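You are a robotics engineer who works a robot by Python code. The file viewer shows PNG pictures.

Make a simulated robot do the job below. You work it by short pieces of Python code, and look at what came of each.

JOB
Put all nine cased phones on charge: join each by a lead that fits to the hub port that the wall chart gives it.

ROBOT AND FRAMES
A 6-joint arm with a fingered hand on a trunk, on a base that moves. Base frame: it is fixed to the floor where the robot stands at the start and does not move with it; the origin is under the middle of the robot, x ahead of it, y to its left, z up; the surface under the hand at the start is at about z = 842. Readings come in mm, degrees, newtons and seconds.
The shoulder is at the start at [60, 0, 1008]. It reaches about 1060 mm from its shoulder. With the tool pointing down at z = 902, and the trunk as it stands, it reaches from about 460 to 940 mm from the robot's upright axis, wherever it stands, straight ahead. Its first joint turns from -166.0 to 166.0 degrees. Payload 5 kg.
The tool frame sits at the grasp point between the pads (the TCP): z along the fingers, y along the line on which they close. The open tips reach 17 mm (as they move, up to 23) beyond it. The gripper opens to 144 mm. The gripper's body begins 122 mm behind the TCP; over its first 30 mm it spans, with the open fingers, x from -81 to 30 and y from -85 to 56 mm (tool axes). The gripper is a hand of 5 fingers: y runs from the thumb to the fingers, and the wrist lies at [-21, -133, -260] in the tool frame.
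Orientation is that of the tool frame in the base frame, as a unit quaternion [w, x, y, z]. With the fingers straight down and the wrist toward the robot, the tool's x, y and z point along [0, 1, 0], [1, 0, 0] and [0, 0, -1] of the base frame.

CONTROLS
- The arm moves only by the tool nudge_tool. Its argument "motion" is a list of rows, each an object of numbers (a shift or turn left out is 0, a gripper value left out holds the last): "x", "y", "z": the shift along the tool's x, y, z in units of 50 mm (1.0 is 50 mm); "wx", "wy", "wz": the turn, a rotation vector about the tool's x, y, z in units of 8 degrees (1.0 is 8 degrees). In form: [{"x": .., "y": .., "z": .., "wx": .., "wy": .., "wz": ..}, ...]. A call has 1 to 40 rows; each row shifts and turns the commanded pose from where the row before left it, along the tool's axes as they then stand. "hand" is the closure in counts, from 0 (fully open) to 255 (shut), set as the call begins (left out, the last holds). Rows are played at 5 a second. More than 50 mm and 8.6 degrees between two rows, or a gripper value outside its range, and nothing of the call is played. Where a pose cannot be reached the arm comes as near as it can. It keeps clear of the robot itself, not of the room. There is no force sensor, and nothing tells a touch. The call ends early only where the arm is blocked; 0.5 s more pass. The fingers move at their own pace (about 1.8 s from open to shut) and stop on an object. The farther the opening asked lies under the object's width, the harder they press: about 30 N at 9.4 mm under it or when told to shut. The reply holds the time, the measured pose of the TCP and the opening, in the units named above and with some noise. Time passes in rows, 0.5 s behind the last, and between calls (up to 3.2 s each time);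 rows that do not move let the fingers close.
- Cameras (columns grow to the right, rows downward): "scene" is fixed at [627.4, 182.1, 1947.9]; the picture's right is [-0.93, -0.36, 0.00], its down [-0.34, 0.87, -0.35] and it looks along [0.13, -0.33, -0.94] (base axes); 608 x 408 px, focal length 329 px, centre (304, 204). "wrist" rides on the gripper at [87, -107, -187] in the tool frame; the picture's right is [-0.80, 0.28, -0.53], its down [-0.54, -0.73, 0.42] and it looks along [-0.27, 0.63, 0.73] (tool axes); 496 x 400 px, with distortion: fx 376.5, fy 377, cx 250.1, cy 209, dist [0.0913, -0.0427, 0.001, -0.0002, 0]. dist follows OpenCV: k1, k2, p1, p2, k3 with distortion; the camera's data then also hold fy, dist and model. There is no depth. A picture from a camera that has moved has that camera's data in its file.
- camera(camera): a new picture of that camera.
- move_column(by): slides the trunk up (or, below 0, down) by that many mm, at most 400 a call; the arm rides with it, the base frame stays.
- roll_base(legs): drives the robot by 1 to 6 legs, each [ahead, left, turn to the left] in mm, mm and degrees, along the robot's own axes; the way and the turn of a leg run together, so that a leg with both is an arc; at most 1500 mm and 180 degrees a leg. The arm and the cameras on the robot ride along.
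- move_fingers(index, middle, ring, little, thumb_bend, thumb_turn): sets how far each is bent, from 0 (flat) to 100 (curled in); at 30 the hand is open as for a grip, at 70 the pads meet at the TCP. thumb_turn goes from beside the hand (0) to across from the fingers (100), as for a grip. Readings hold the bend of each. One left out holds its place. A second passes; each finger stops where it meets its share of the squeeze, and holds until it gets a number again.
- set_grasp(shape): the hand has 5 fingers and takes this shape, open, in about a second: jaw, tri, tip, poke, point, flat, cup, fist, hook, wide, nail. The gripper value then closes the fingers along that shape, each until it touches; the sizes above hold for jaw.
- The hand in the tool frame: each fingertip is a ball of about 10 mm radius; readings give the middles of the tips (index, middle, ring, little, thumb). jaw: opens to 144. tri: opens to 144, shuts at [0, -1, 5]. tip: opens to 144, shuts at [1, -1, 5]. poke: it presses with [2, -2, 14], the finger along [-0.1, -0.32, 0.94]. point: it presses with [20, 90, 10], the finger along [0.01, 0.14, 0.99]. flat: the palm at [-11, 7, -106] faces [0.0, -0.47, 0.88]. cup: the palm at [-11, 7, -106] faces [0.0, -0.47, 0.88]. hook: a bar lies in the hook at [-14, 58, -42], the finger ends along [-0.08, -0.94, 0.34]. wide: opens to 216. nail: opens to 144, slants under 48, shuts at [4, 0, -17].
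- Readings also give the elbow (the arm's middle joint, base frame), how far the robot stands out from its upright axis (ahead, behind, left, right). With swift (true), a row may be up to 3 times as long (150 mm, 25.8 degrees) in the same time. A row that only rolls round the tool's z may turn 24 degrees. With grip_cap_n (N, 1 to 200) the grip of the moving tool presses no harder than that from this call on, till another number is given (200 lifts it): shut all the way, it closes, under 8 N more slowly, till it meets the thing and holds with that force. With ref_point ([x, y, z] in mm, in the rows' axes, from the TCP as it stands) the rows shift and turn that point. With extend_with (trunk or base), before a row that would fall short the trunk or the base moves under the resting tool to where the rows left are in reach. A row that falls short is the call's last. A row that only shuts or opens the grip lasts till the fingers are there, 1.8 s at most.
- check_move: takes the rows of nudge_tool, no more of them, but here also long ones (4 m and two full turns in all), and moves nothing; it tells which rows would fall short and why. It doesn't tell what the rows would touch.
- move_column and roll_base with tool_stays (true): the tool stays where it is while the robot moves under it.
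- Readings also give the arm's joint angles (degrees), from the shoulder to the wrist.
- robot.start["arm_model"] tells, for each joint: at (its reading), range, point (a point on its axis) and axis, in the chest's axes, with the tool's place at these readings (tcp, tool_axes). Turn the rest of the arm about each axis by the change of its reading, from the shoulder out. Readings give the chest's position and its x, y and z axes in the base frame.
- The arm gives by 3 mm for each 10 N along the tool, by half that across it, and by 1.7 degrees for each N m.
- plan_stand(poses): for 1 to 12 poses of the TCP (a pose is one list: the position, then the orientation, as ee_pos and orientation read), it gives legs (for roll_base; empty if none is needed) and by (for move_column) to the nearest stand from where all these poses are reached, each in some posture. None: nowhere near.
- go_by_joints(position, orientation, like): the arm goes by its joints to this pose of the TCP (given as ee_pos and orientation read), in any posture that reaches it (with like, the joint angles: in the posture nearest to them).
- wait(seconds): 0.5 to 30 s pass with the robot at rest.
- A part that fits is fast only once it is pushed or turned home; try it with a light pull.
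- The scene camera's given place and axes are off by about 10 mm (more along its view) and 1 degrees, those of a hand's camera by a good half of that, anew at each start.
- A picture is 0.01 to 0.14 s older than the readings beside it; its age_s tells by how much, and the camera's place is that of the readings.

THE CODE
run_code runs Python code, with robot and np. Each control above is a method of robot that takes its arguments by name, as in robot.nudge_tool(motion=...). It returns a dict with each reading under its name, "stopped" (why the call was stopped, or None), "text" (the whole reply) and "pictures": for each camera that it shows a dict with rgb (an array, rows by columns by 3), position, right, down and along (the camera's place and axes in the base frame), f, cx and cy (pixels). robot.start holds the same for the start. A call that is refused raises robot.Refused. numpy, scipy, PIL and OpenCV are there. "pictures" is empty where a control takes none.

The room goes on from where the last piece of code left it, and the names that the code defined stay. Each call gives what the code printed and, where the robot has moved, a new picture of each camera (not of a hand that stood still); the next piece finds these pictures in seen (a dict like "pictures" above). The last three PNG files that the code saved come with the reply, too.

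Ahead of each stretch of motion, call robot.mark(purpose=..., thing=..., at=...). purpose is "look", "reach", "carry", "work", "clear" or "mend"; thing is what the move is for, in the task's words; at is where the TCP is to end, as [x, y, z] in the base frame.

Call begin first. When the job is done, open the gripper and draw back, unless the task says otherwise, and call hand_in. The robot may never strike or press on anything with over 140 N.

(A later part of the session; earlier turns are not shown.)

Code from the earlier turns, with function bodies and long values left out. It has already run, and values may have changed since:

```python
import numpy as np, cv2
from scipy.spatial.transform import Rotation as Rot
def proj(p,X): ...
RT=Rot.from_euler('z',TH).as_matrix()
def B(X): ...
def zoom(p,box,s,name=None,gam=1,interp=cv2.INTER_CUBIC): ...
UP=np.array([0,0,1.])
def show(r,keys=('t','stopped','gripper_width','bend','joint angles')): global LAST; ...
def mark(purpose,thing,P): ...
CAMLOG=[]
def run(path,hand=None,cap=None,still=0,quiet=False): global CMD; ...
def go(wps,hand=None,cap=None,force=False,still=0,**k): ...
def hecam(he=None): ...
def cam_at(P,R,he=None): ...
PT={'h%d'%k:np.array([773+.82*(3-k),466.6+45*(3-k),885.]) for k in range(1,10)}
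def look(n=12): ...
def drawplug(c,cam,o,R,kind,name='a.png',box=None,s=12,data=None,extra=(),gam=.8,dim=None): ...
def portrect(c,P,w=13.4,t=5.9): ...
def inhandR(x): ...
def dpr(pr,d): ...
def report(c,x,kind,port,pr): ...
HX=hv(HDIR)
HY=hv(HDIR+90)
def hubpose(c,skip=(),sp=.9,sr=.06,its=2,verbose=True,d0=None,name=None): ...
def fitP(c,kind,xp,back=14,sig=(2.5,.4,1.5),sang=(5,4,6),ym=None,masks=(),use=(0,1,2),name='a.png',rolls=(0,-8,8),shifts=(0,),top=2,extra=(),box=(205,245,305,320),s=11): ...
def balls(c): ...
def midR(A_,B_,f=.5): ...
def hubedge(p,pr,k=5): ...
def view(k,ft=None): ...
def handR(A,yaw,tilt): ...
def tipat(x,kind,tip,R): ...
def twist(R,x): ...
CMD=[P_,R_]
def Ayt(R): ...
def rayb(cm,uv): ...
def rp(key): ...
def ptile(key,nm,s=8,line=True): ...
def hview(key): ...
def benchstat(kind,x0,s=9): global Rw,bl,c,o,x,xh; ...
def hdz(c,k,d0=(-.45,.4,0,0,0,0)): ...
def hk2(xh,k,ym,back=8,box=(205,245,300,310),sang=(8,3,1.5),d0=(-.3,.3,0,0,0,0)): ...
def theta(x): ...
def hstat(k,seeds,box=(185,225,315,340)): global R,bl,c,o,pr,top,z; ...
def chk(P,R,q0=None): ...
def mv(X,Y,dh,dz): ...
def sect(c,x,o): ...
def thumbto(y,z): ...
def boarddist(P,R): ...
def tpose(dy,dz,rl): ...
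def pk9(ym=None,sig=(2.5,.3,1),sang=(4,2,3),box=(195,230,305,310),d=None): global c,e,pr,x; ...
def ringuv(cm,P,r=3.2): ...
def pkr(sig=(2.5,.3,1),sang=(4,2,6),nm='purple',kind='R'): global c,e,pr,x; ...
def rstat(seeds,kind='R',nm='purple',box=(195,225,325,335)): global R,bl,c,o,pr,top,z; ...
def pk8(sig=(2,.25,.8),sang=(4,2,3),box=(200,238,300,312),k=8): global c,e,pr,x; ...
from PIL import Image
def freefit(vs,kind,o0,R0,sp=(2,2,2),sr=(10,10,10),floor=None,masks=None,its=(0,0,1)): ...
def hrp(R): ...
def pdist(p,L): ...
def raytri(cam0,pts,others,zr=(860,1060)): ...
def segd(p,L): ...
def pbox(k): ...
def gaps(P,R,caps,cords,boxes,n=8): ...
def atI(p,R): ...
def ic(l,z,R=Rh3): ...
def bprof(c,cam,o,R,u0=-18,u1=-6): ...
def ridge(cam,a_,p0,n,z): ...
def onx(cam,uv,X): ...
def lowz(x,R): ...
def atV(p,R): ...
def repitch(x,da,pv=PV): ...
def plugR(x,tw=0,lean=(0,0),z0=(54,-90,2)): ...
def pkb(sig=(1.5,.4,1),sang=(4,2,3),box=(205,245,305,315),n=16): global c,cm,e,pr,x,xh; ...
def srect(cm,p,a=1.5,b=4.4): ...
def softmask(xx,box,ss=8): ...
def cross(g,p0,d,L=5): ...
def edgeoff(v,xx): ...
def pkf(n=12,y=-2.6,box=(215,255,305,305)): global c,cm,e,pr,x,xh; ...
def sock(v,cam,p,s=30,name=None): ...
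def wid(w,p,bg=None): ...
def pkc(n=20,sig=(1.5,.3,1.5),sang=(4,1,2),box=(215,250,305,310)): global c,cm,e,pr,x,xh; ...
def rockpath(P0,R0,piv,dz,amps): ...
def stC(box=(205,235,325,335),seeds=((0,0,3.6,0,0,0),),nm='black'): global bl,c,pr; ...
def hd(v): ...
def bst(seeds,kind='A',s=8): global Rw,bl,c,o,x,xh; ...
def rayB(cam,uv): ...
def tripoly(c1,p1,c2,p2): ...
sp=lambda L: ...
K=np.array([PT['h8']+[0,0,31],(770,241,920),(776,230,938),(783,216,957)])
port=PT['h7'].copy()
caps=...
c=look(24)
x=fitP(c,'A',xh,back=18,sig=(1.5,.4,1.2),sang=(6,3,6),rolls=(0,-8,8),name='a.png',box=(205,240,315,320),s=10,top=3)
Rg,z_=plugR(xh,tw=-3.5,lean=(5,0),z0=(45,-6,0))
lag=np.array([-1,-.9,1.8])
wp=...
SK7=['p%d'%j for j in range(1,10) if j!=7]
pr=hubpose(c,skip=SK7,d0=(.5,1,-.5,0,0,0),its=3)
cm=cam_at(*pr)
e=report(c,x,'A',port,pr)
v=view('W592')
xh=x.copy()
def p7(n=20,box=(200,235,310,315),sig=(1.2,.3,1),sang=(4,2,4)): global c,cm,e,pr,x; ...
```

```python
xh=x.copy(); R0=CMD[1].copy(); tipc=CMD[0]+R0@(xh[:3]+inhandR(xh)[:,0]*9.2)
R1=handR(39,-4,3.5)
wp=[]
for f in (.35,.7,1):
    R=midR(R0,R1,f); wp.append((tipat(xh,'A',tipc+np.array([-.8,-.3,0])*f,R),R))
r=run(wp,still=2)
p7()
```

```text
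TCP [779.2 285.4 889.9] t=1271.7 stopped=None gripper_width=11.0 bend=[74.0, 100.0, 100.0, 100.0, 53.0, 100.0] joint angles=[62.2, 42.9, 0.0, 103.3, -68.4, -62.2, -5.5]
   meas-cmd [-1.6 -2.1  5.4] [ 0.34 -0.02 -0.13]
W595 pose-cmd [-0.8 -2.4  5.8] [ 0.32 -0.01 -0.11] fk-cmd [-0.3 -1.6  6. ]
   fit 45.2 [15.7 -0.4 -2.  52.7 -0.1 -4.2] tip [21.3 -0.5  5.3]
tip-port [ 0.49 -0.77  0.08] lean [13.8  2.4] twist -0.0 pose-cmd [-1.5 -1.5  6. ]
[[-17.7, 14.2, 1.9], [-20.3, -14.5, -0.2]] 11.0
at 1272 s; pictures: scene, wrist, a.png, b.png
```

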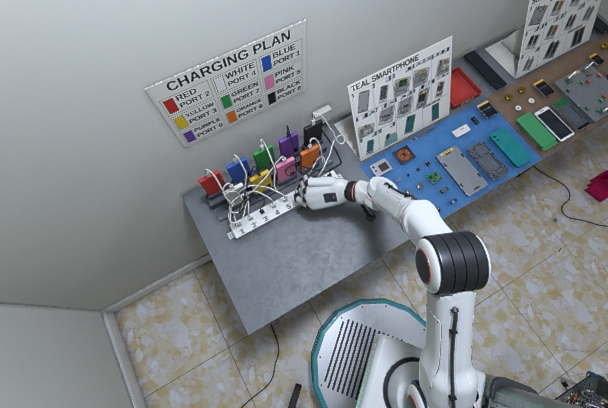

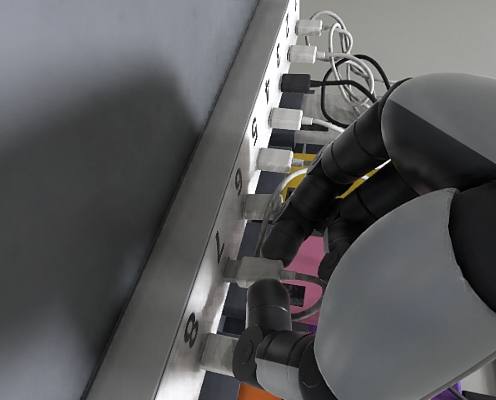

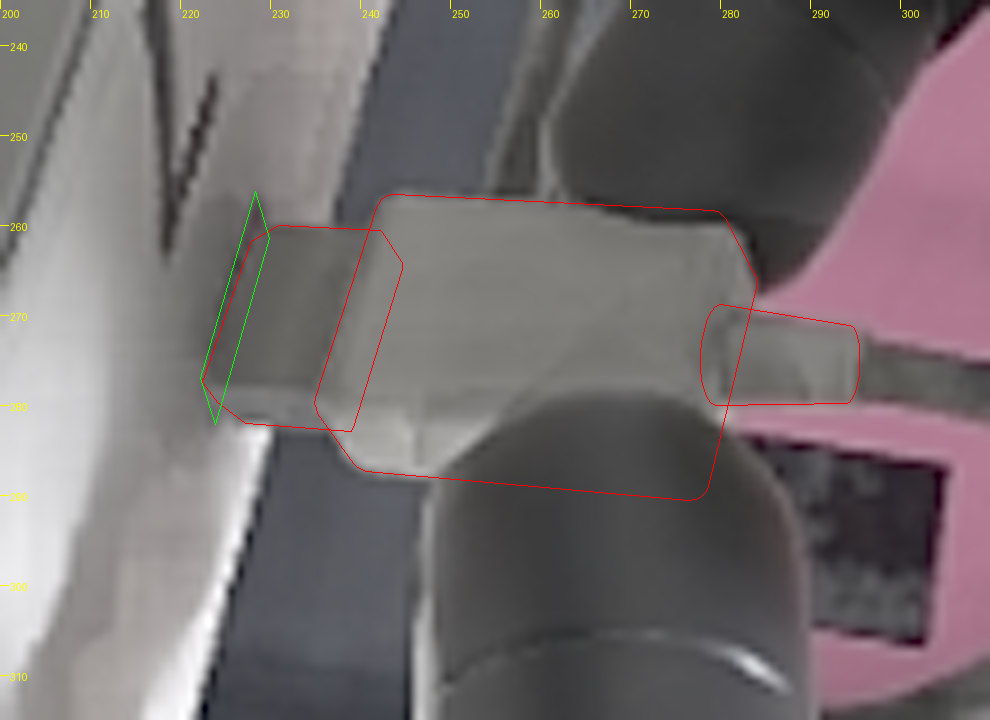

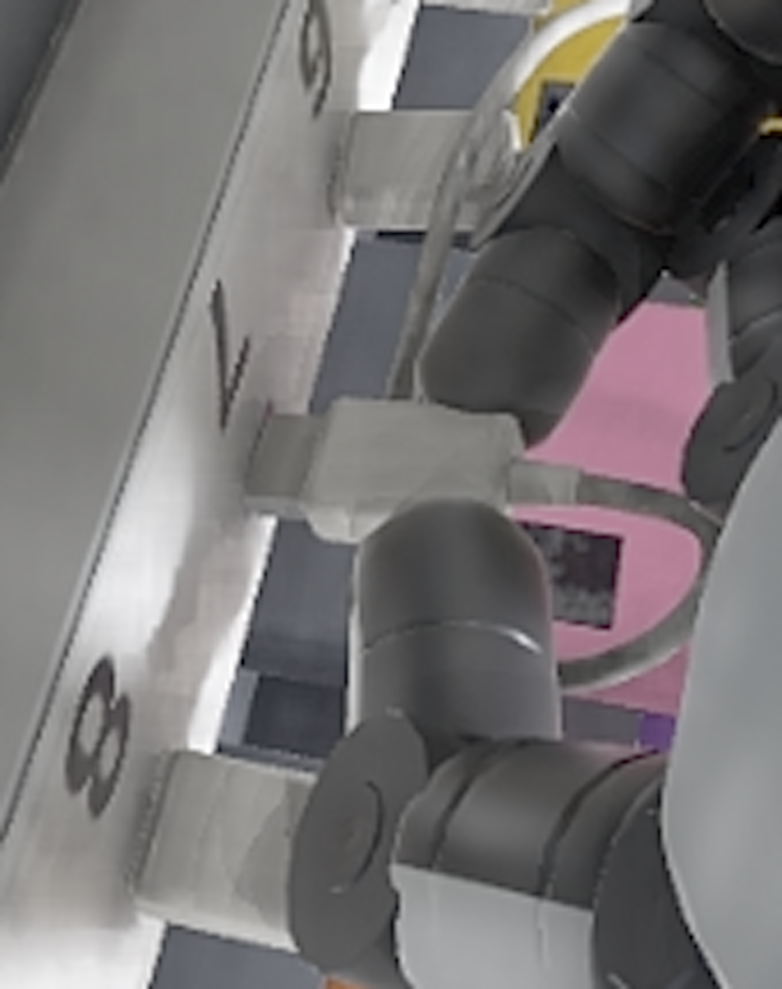

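```python
xh=x.copy(); R0=CMD[1].copy(); tipc=CMD[0]+R0@(xh[:3]+inhandR(xh)[:,0]*9.2)
R1=handR(45,-4.5,2)
wp=[]
for f,d in ((0,[0,0,2]),(.1,[0,0,3.8]),(.55,[-.4,0,4.3]),(1,[-.9,0,4.3])):
    R=midR(R0,R1,f); wp.append((tipat(xh,'A',tipc+np.array(d),R),R))
r=run(wp,still=1)
p7()
```

```text
TCP [781.1 285.4 891.4] t=1273.0 stopped=None gripper_width=10.9 bend=[74.0, 100.0, 100.0, 100.0, 53.0, 100.0] joint angles=[61.0, 41.8, 0.0, 100.4, -77.9, -58.0, 4.9]
   meas-cmd [-0.9 -2.3  3.7] [0.42 0.03 0.13]
W596 pose-cmd [-1.1 -2.4  3.7] [0.36 0.03 0.11] fk-cmd [-0.3 -1.4  4.6]
   fit 43.0 [16.3 -0.3 -1.7 52.   0.2 -4.3] tip [22.  -0.3  5.6]
tip-port [-1.   -0.09  0.86] lean [7.1 1.9] twist -0.1 pose-cmd [-1.7 -1.   3.2]
[[-18.6, 15.5, 2.6], [-21.1, -15.3, -1.6]] 10.9
at 1273 s; pictures: scene, wrist, a.png, b.png
```

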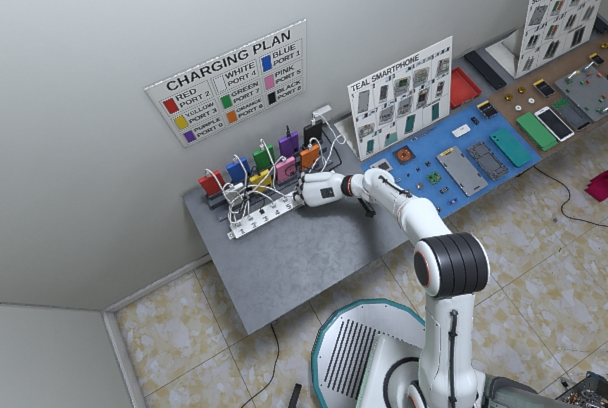

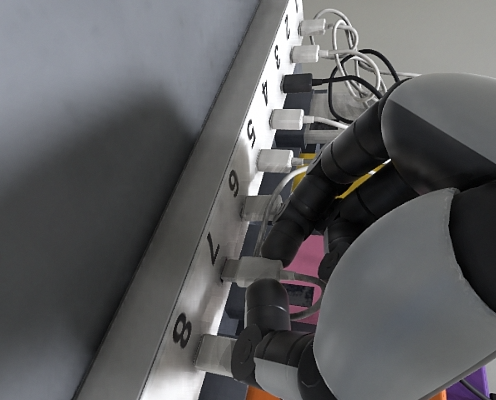

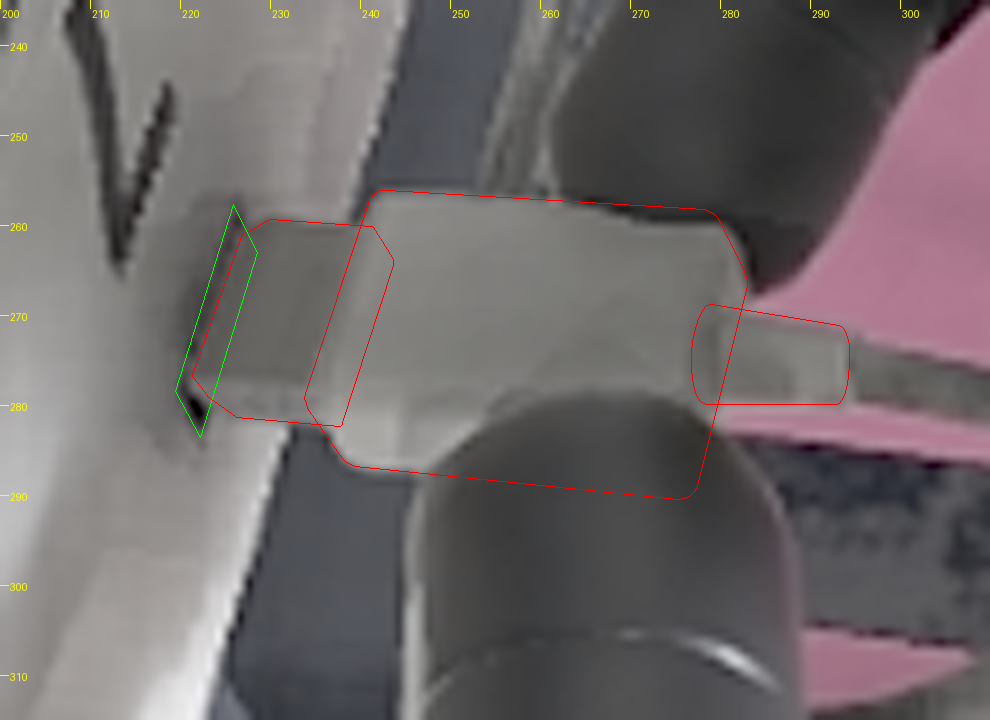

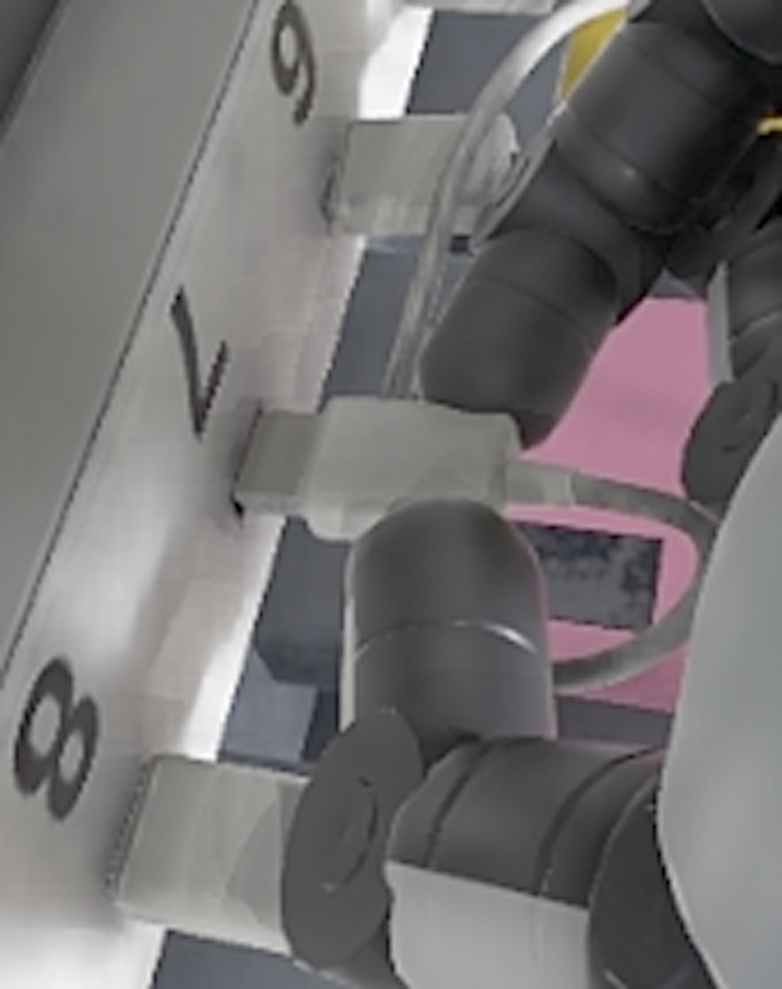

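```python
xh=x.copy()
r=go([(CMD[0]+[0,0,-5],CMD[1])],v=2.5,still=1)
p7()
```

```text
sim: rows 5 err 0.0 jump 1 margin 47 q5 57..57 clear 27 ('knuckle', 'hub') q [ 61.  43.   0. 100. -77. -57.   4.]
TCP [780.6 285.6 889.3] t=1274.2 stopped=None gripper_width=10.9 bend=[74.0, 100.0, 100.0, 100.0, 53.0, 100.0] joint angles=[61.1, 42.2, 0.0, 100.2, -77.6, -58.4, 5.0]
   meas-cmd [-1.4 -2.2  6.6] [0.85 0.   0.04]
W597 pose-cmd [-1.7 -1.8  6.8] [ 0.86 -0.    0.02] fk-cmd [-0.3 -1.2  7.5]
   fit 43.6 [15.9 -0.3 -1.8 52.6  0.5 -3.4] tip [21.5 -0.2  5.6]
tip-port [-0.88  0.08  0.3 ] lean [7.8 2.6] twist -1.0 pose-cmd [-2.  -1.1  7.2]
[[-17.9, 14.1, 1.7], [-20.6, -15.7, -1.9]] 10.9
at 1274 s; pictures: scene, wrist, a.png, b.png
```

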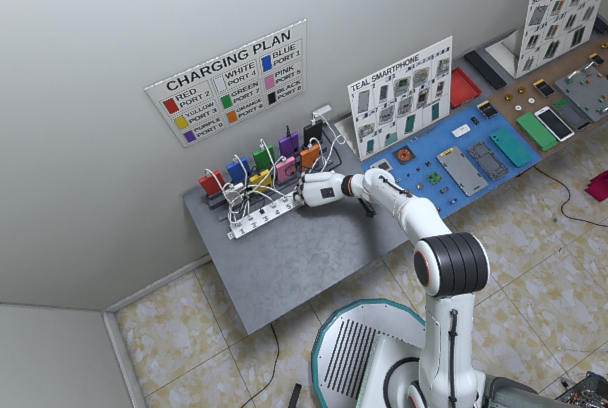

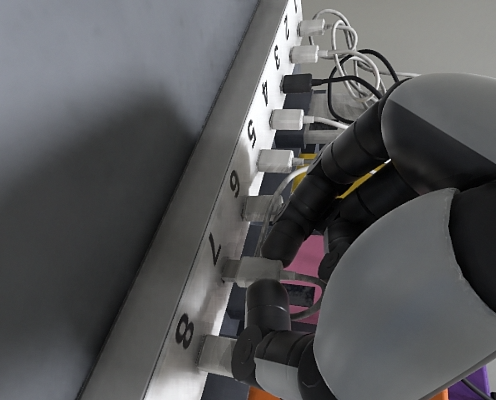

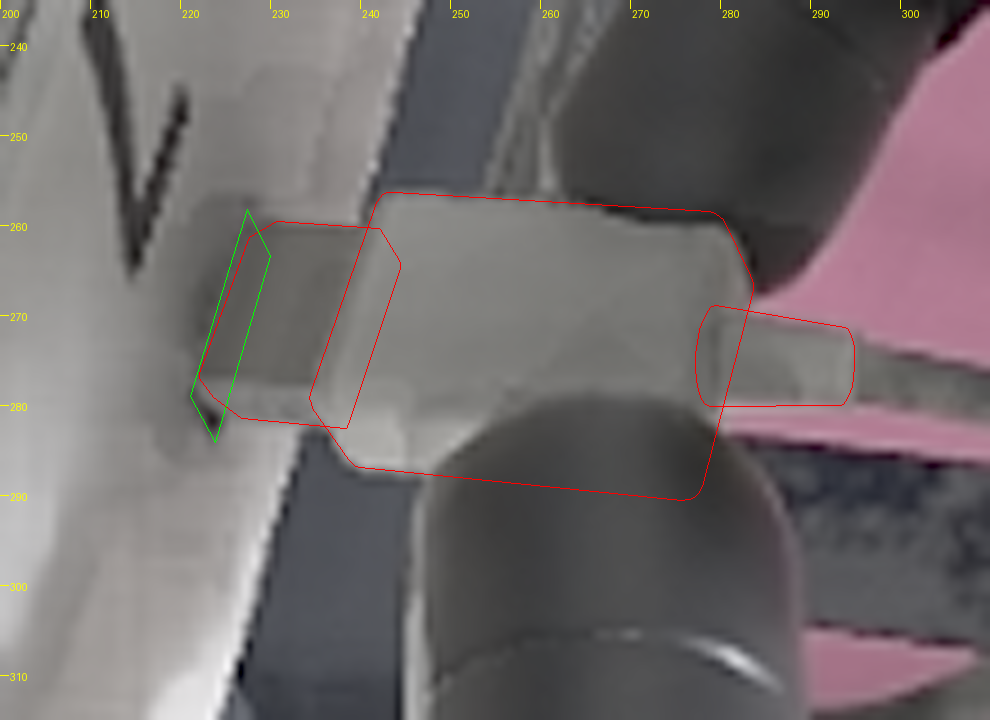

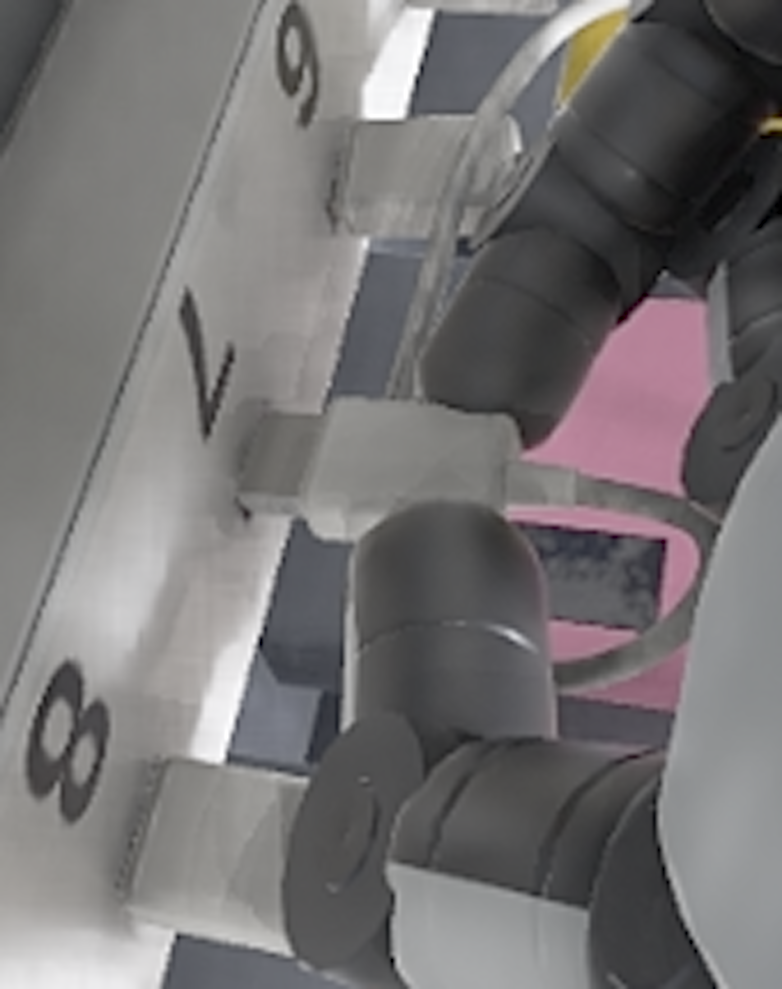

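```python
keys=['W592','W593','W594','W595','W596','W597']; HPv={}
Rw=np.c_[[0,0,-1.],HY,np.cross([0,0,-1.],HY)]
def tile(v,cam,k,s=7,hw=38,hh=26,gap=0,dx=8):
    p=PT['h%d'%k]; m=proj(cam,B(p+[0,0,14])); bx=(int(m[0])-hw+dx,int(m[1])-hh,int(m[0])+hw+dx,int(m[1])+hh)
    drawplug(v,cam,B(p+[0,0,gap]),RT@Rw,'A','t.png',box=bx,s=s,gam=.6); return Image.open('t.png').copy()
rows=[]
for k_ in keys:
    v=view(k_); HPv[k_]=hubpose(v,skip=SK7+['p7'],d0=(-.8,.8,0,0,0,0),verbose=False); cam=cam_at(*HPv[k_]); rows.append((tile(v,cam,6),tile(v,cam,8)))
for j,nm in enumerate(('a.png','b.png')):
    w,h=rows[0][0].size; im=Image.new('RGB',(w*2,h*3))
    for i,t_ in enumerate(rows): im.paste(t_[j],((i%2)*w,(i//2)*h))
    im.save(nm)
import os; os.remove('t.png')
```

```text
at 1274 s; pictures: a.png, b.png
```

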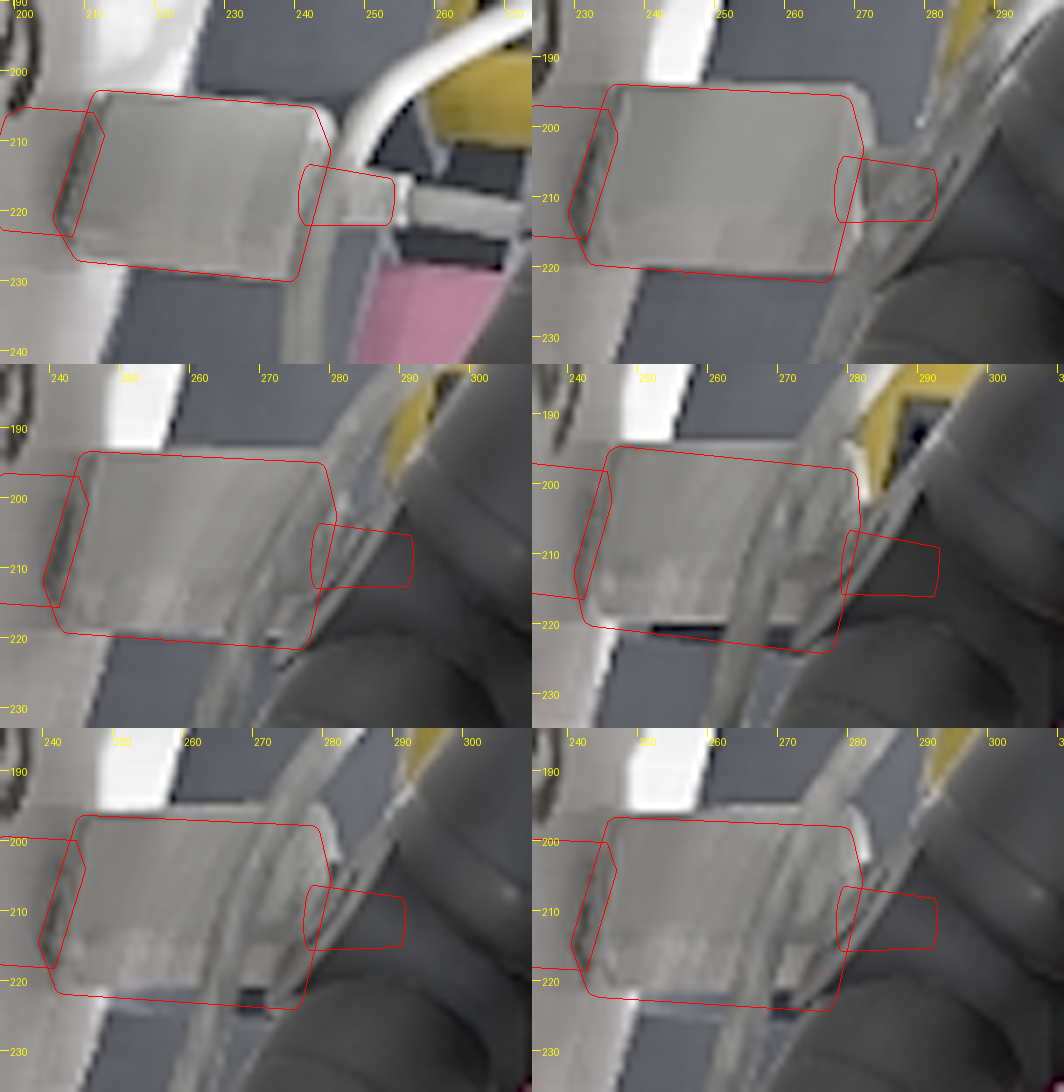

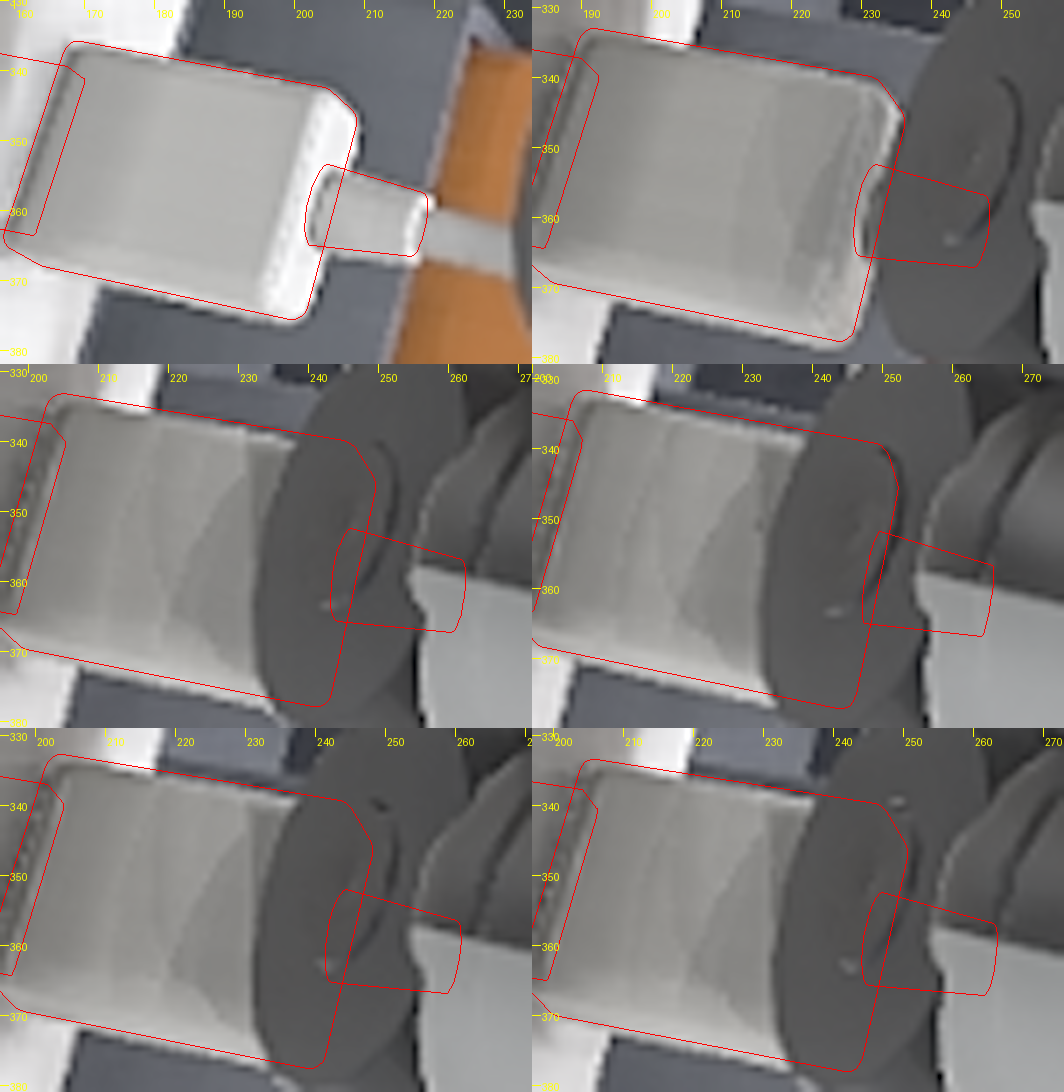

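```python
for i,(P_,R_,Pm,Rm,_) in enumerate(CAMLOG):
    d=Pm-P_
    if d[2]>5.5 and 760<P_[0]<800 and P_[2]<910 and i>len(CAMLOG)-420:
        print(i,P_.round(0),Ayt(R_),d.round(1),np.degrees(Rot.from_matrix(Rm@R_.T).as_rotvec()).round(2))
zoom(c,(240,150,340,270),10,name='a.png',gam=.55)
```

```text
304 [787. 470. 884.] [33.  -0.5 -0. ] [-1.3 -0.5  9.2] [-0.02 -0.    0.13]
309 [788. 423. 887.] [33. -2. -0.] [-1.3  0.1  6. ] [0.46 0.13 0.36]
310 [787. 425. 884.] [33. -2. -0.] [-1.3 -0.4  7.3] [ 0.2  -0.06  0.47]
389 [779. 334. 881.] [56.   0.5  3. ] [-0.3 -0.9  7.6] [-0.08  0.2  -0.2 ]
390 [780. 334. 877.] [56.   0.5  3. ] [-1.5 -1.3 11. ] [ 0.13  0.25 -0.51]
396 [781. 377. 880.] [54.  -5.4  3. ] [-0.8 -0.5  7.7] [-0.17 -0.27  0.13]
456 [780. 290. 879.] [56.   0.5  3. ] [ 0.8 -1.1  9. ] [-0.17 -0.45 -0.05]
557 [781. 208. 885.] [41. 32. -0.] [1.6 1.6 9.7] [-0.17  0.17  0.19]
558 [781. 205. 884.] [41. 32. -0.] [-0.1  2.5 10. ] [-0.05  0.25  0.14]
599 [783. 241. 885.] [ 56. -15.   2.] [0.  0.7 7.7] [-0.26 -0.21 -0.03]
600 [782. 240. 881.] [ 56. -15.   2.] [0.9 1.5 6.8] [-0.2   0.06  0.03]
601 [782. 240. 879.] [ 56. -15.   2.] [0.  1.1 8.3] [-0.18 -0.05  0.04]
709 [784. 288. 883.] [44.5 -6.3  2.2] [-1.4 -2.1  6.8] [ 0.47 -0.05  0.06]
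712 [782. 288. 883.] [45.  -4.5  2. ] [-1.4 -2.2  6.6] [0.85 0.   0.04]
at 1274 s; pictures: a.png
```

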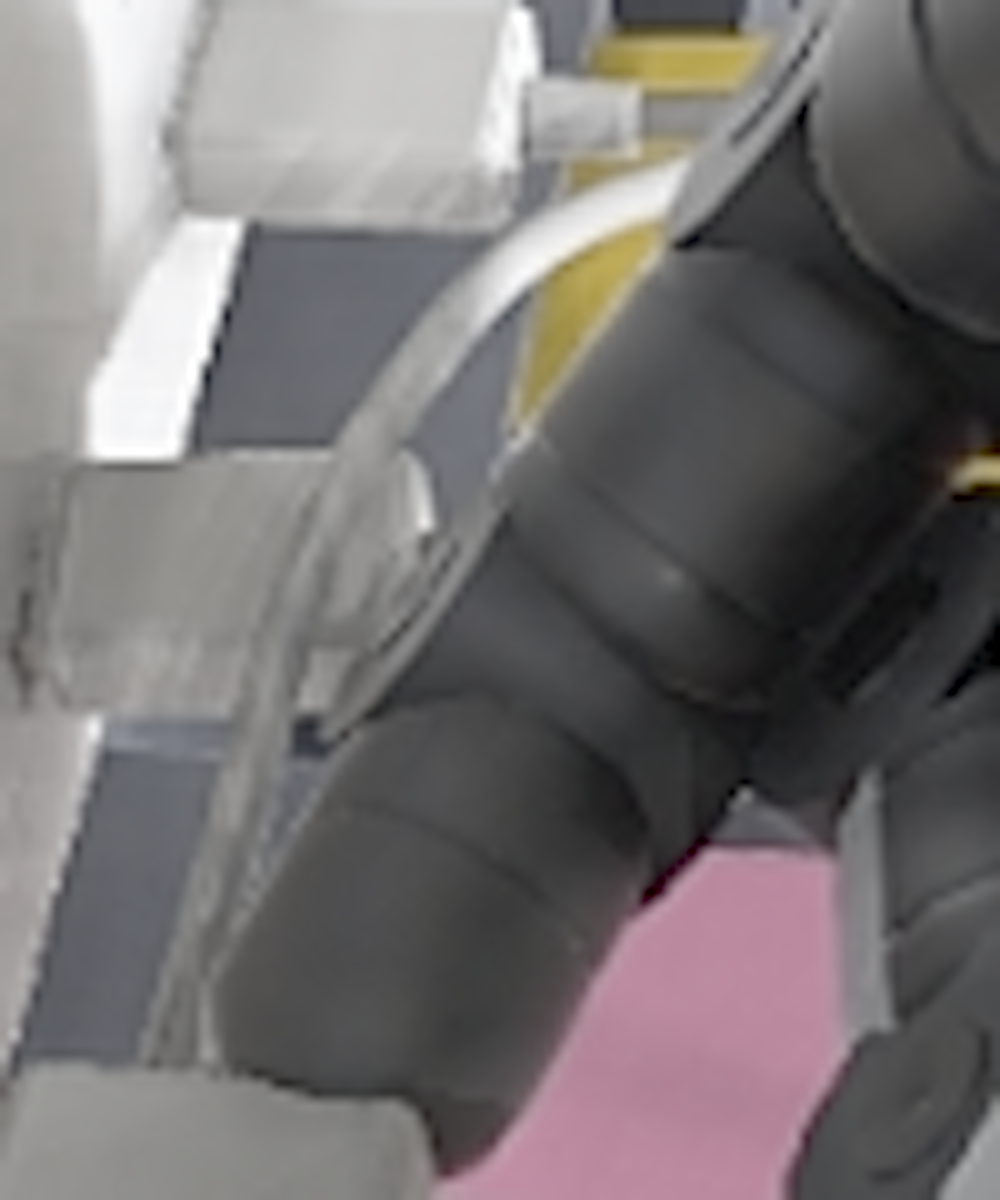

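```python
c6=PT['h6']+[-3.8,-7.3,24]; c8=PT['h8']+[-3.8,0,23.2]; b8=PT['h8']+[-2.3,0,31]
for k_ in keys:
    P_,R_=HPv[k_]; print(k_,Ayt(R_),'c6',(R_.T@(c6-P_)).round(1),'c8',(R_.T@(c8-P_)).round(1),'b8',(R_.T@(b8-P_)).round(1))
P_,R_=CAMLOG[456][2:4]; print('456',(R_.T@(c6-P_)).round(1))
for i in (599,600,601): P_,R_=CAMLOG[i][2:4]; print(i,(R_.T@(PT['h7']+[-3.8,-7.3,24]-P_)).round(1),(R_.T@(PT['h9']+[-3.8,0,23.2]-P_)).round(1))
xh=x.copy()
for A,yw,tl,a in ((45,-4.5,2,52.6),(39,-3,7,52.6),(45,-3,8,52.6),(52,-3,8,52.6),(52,0,5,52.6),(45,2,6,52.6),(56,-5,8,52.6),(45,-6,12,52.6)):
    R=handR(A,yw,tl); P=tipat(xh,'A',port+[-.8,0,-3],R); print((A,yw,tl),'c6',(R.T@(c6-P)).round(1),'c8',(R.T@(c8-P)).round(1),'b8',(R.T@(b8-P)).round(1),'lean',((R@inhandR(xh))[:2,0]*57.3).round(0),round(twist(R,xh)),gaps(P,R,caps,{'K':K},{'p6':pbox(6),'p8':pbox(8)},3))
```

```text
W592 [42.9 -9.9  2.4] c6 [21.6 38.5 13.7] c8 [ 10.1 -42.9  22.3] b8 [  3.4 -42.3  18.1]
W593 [44.5 -6.3  2.3] c6 [ 16.6  36.2 -11.6] c8 [  8.6 -46.   -7. ] b8 [  2.  -45.5 -11.4]
W594 [44.5 -6.3  2.7] c6 [ 12.1  37.8 -15.7] c8 [  3.6 -44.4 -11.4] b8 [ -3.  -43.8 -15.8]
W595 [39.  -4.1  3.9] c6 [  9.1  39.1 -13.5] c8 [  1.7 -43.3 -12. ] b8 [ -5.2 -42.6 -15.7]
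W596 [45.1 -4.4  2.4] c6 [ 10.7  38.1 -13.6] c8 [  4.4 -44.4 -11.1] b8 [ -2.2 -43.9 -15.6]
W597 [45.1 -4.5  2.8] c6 [ 10.1  38.2 -13.9] c8 [  3.3 -44.2 -11.8] b8 [ -3.2 -43.7 -16.3]
456 [  9.5  37.7 -12. ]
599 [ 21.6  33.1 -16.2] [  3.  -46.8  -5.6]
600 [ 19.2  33.4 -19.5] [  0.7 -46.5  -9. ]
601 [ 18.2  34.6 -20. ] [ -0.4 -45.3  -9.5]
(45, -4.5, 2) c6 [  7.4  38.1 -16.7] c8 [  1.5 -44.4 -13.7] b8 [ -5.1 -44.  -18.1] lean [8. 2.] -1 [(-0.8, 0, 'p8'), (-0.8, 1, 'K'), (0.7, 0, 'K')]
(39, -3, 7) c6 [  7.3  40.3 -12.2] c8 [ -2.6 -41.8 -14.8] b8 [ -9.6 -40.7 -18.5] lean [14.  6.] 0 [(-1.3, 0, 'p8'), (0.3, 1, 'p8'), (2.9, 1, 'K')]
(45, -3, 8) c6 [  9.7  40.7 -13.1] c8 [ -0.9 -41.2 -17.7] b8 [ -7.4 -40.1 -22.1] lean [8. 8.] 0 [(-4.5, 0, 'p8'), (-3.1, 1, 'p8'), (-0.5, 0, 'K')]
(52, -3, 8) c6 [ 12.1  40.7 -14.4] c8 [  2.1 -41.2 -20.2] b8 [ -3.8 -40.1 -25.4] lean [1. 8.] 0 [(-7.1, 0, 'p8'), (-6.3, 1, 'p8'), (-4.8, 0, 'K')]
(52, 0, 5) c6 [  9.2  39.7 -14.8] c8 [  5.4 -42.8 -20. ] b8 [ -0.6 -42.1 -25.2] lean [1. 6.] 3 [(-7.5, 0, 'K'), (-7.5, 1, 'K'), (-5.2, 0, 'p8')]
(45, 2, 6) c6 [  6.4  40.2 -11.7] c8 [  3.  -42.1 -19.4] b8 [ -3.6 -41.3 -23.8] lean [7. 7.] 5 [(-5.9, 0, 'p8'), (-5.5, 1, 'p8'), (-4.6, 1, 'K')]
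(56, -5, 8) c6 [ 14.5  40.5 -15.8] c8 [  2.7 -41.2 -20.6] b8 [ -2.9 -40.  -26.2] lean [-3.  9.] -2 [(-7.2, 0, 'p8'), (-6.6, 1, 'p8'), (-5.8, 0, 'K')]
(45, -6, 12) c6 [ 13.1  41.8 -12.5] c8 [ -4.5 -38.9 -18. ] b8 [-10.9 -37.1 -22.3] lean [ 9. 11.] -2 [(-3.6, 0, 'p8'), (-1.3, 1, 'p8'), (2.6, 0, 'K')]
at 1274 s; pictures: none, as the robot has not moved
```

```python
R0=CMD[1].copy(); R1=handR(39.5,-3,6.5); lag=np.array([-1.6,-.9,3.0])
wp=[(CMD[0]+[0,0,3],R0),(CMD[0]+[0,0,5],R0)]
for f,d in ((.5,[-.3,.3,2.2]),(1,[.1,.5,1.8]),(1,[.1,.5,1.3])):
    R=midR(R0,R1,f); wp.append((tipat(xh,'A',port+np.array(d),R)-lag,R))
r=run(wp,still=1)
p7()
```

```text
TCP [779.2 285.7 891.9] t=1275.5 stopped=None gripper_width=10.8 bend=[74.0, 100.0, 100.0, 100.0, 53.0, 100.0] joint angles=[63.3, 44.0, 0.0, 101.9, -68.8, -65.8, -2.2]
   meas-cmd [-1.5 -1.4  3. ] [ 0.06 -0.14 -0.1 ]
W598 pose-cmd [-1.3 -1.1  3. ] [ 0.07 -0.1  -0.12] fk-cmd [-1.2 -2.1  3.5]
   fit 45.1 [15.9 -0.6 -2.1 52.5 -0.5 -3.5] tip [21.5 -0.6  5.2]
tip-port [-0.66  0.31  1.29] lean [13.4  5. ] twist 0.2 pose-cmd [-2.1 -0.7  2.9]
[[-18.1, 15.7, 2.4], [-20.5, -14.7, -0.4]] 10.8
at 1276 s; pictures: scene, wrist, a.png, b.png
```

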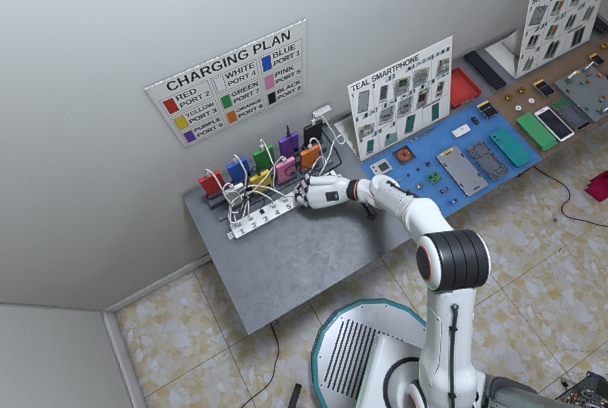

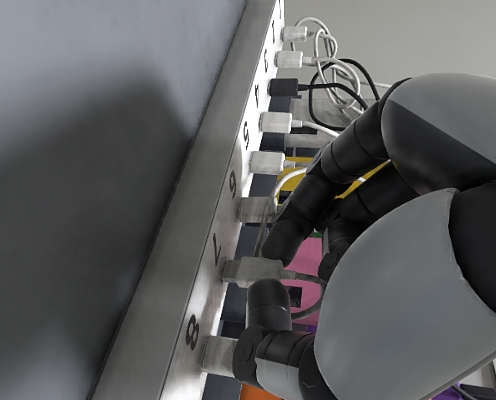

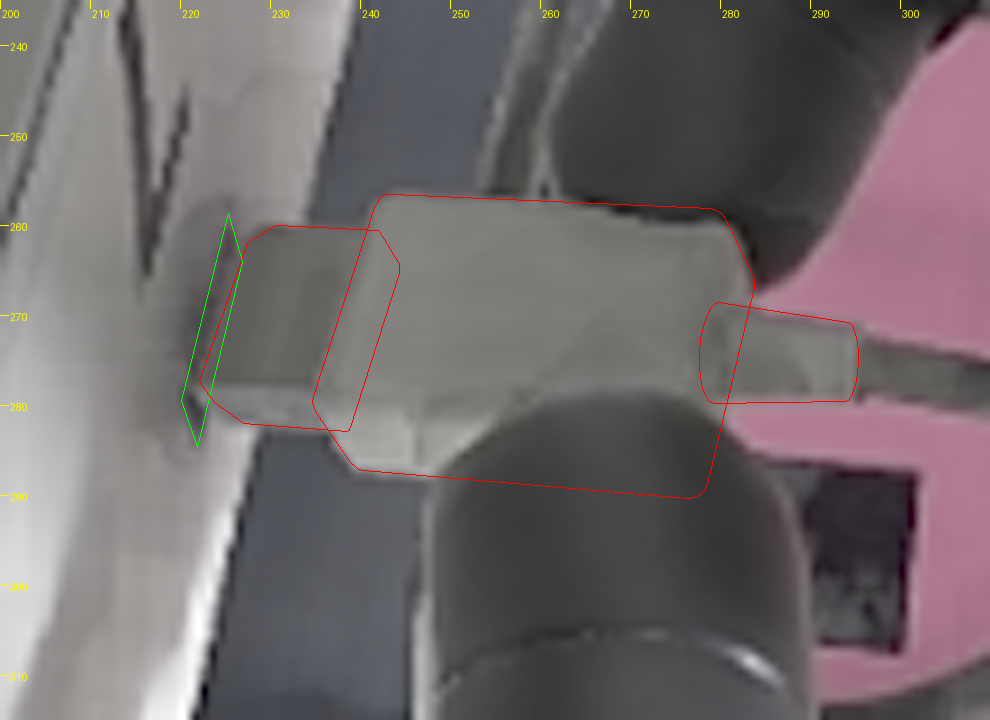

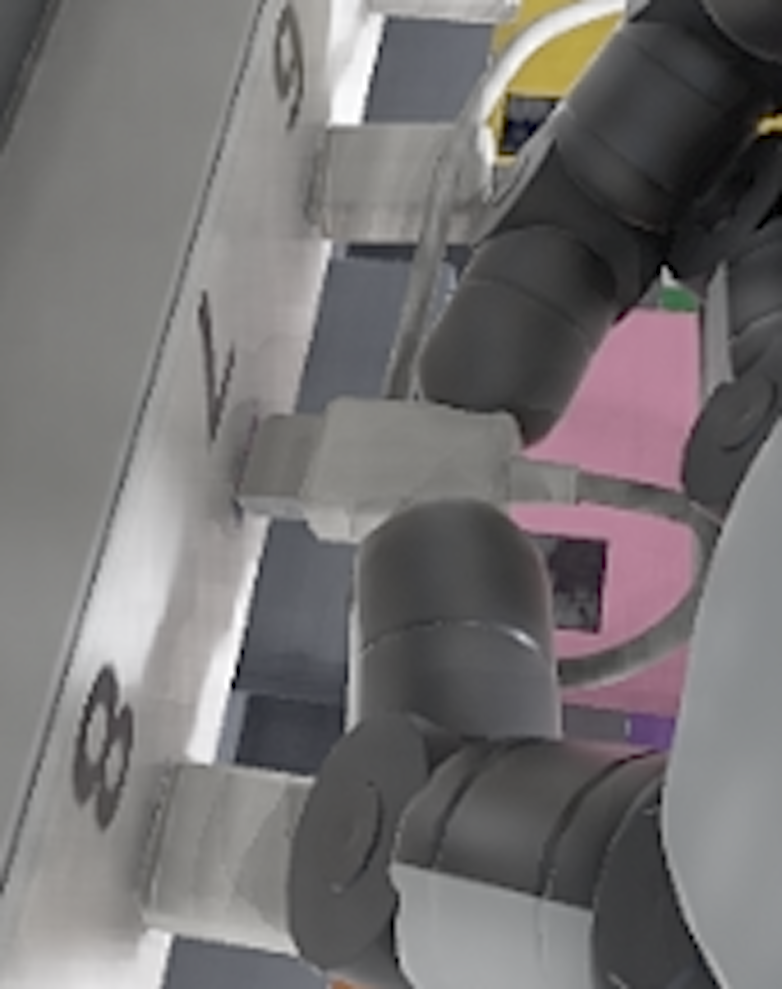

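```python
xh=x.copy(); P0=CMD[0].copy(); R0=CMD[1].copy()
r=run([(P0+d,R0) for d in np.array([[.4,0,-.6],[.5,-.2,-1.4],[.3,-.6,-2.2],[.1,-.8,-3],[.1,-.8,-4]])],still=1)
p7()
```

```text
TCP [778.2 285.3 889.7] t=1276.8 stopped=None gripper_width=10.9 bend=[73.0, 100.0, 100.0, 100.0, 53.0, 100.0] joint angles=[63.3, 44.2, 0.0, 101.9, -68.7, -65.8, -2.5]
   meas-cmd [-2.6 -1.   4.8] [ 0.06 -0.14 -0.1 ]
W599 pose-cmd [-2.5 -0.6  4.9] [ 0.02 -0.11 -0.15] fk-cmd [-1.6 -1.2  5.6]
   fit 44.6 [14.6 -0.7 -1.7 56.4 -0.9 -4.2] tip [19.7 -0.8  6. ]
tip-port [ 0.61 -0.78  0.27] lean [17.1  4.2] twist 0.6 pose-cmd [-2.6 -0.5  5. ]
[[-17.4, 14.4, 1.8], [-20.4, -14.8, -0.3]] 10.9
at 1277 s; pictures: scene, wrist, a.png, b.png
```

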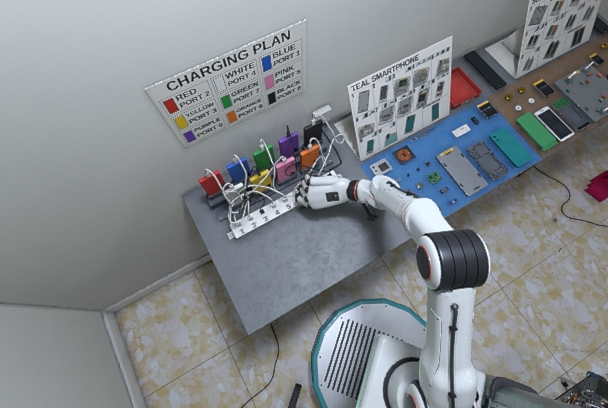

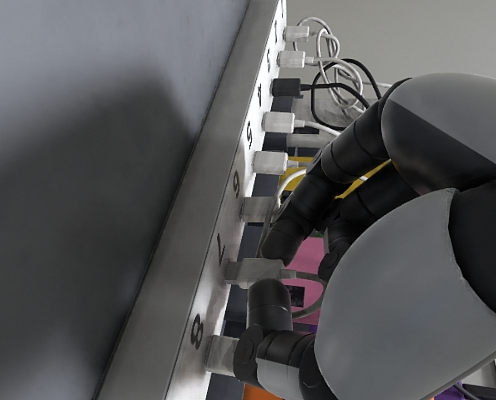

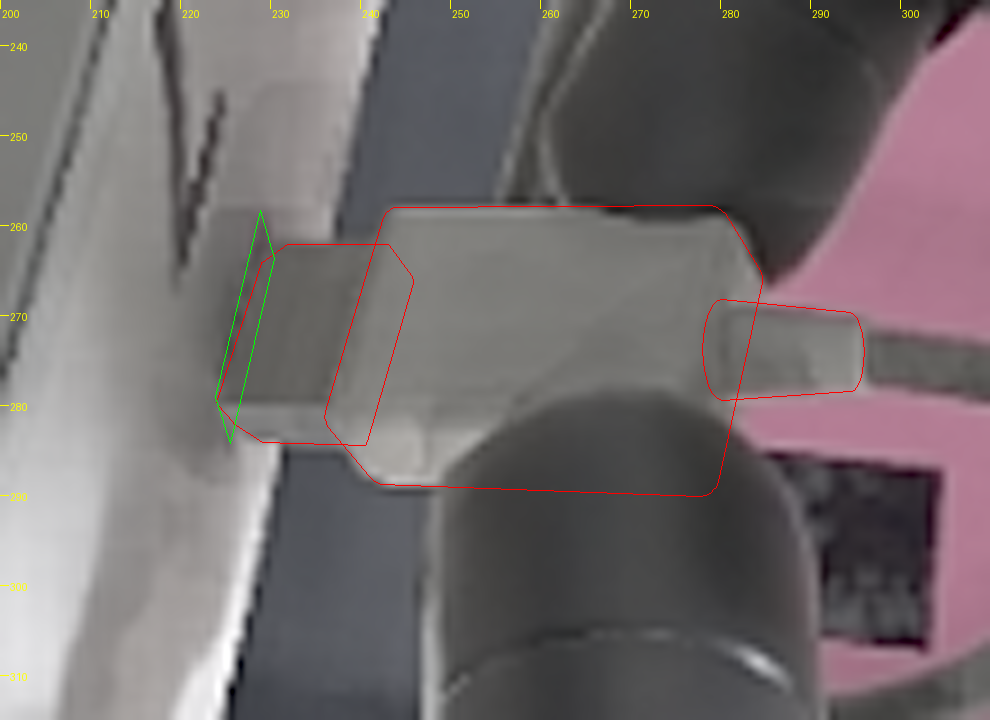

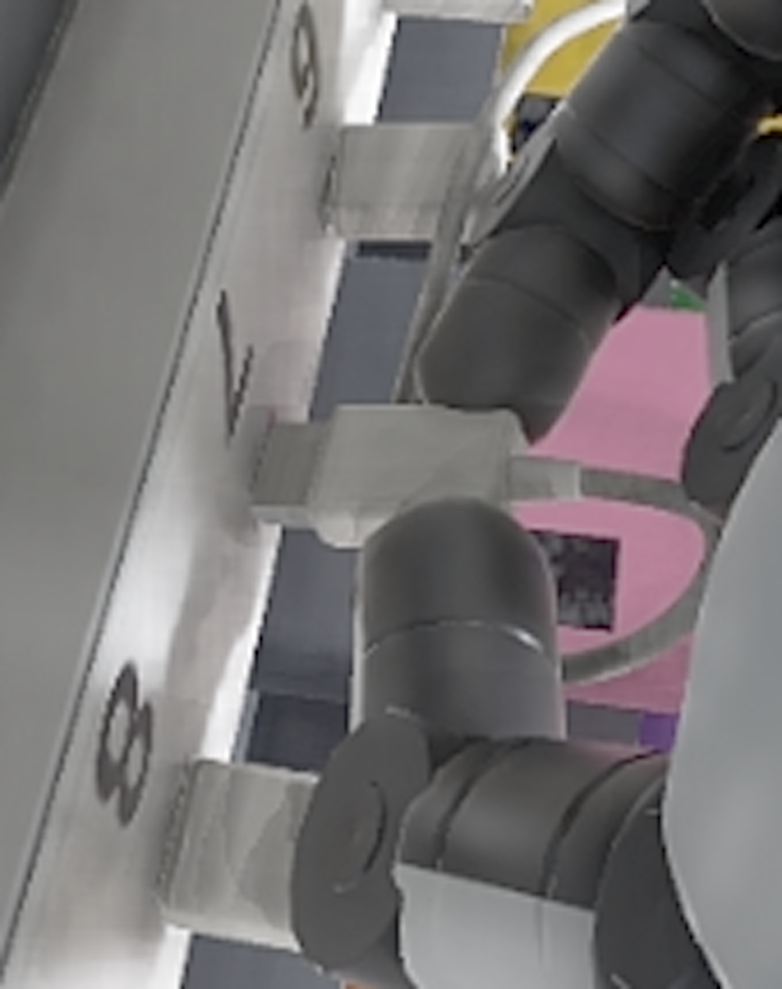

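```python
xh=x.copy(); R0=CMD[1].copy(); R1=handR(44,-3.5,6); lag=np.array([-2.0,-.7,3.0])
wp=[(CMD[0]+[0,0,2],R0),(CMD[0]+[0,0,3.3],R0)]
for f,d in ((.5,[-.6,-.4,1.9]),(1,[-1.3,-.4,1.7]),(1,[-1.3,-.4,1.3])):
    R=midR(R0,R1,f); wp.append((tipat(xh,'A',port+np.array(d),R)-lag,R))
r=run(wp,still=1)
p7()
```

```text
TCP [779.7 286.1 890.2] t=1278.2 stopped=None gripper_width=10.8 bend=[73.0, 100.0, 100.0, 100.0, 53.0, 100.0] joint angles=[62.7, 43.7, 0.0, 99.6, -74.9, -63.5, 5.2]
   meas-cmd [-0.1 -0.8  3. ] [0.09 0.03 0.21]
W600 pose-cmd [-0.7 -1.2  2.9] [0.05 0.04 0.12] fk-cmd [-0.  -1.8  3.6]
   fit 48.2 [15.5 -0.5 -1.7 54.6 -0.3 -4.5] tip [20.8 -0.6  5.8]
tip-port [-1.41  0.18  0.75] lean [10.9  4.9] twist 1.0 pose-cmd [-1.2 -0.6  3.1]
[[-18.5, 15.2, 1.9], [-20.8, -14.8, -0.6]] 10.8
at 1278 s; pictures: scene, wrist, a.png, b.png
```

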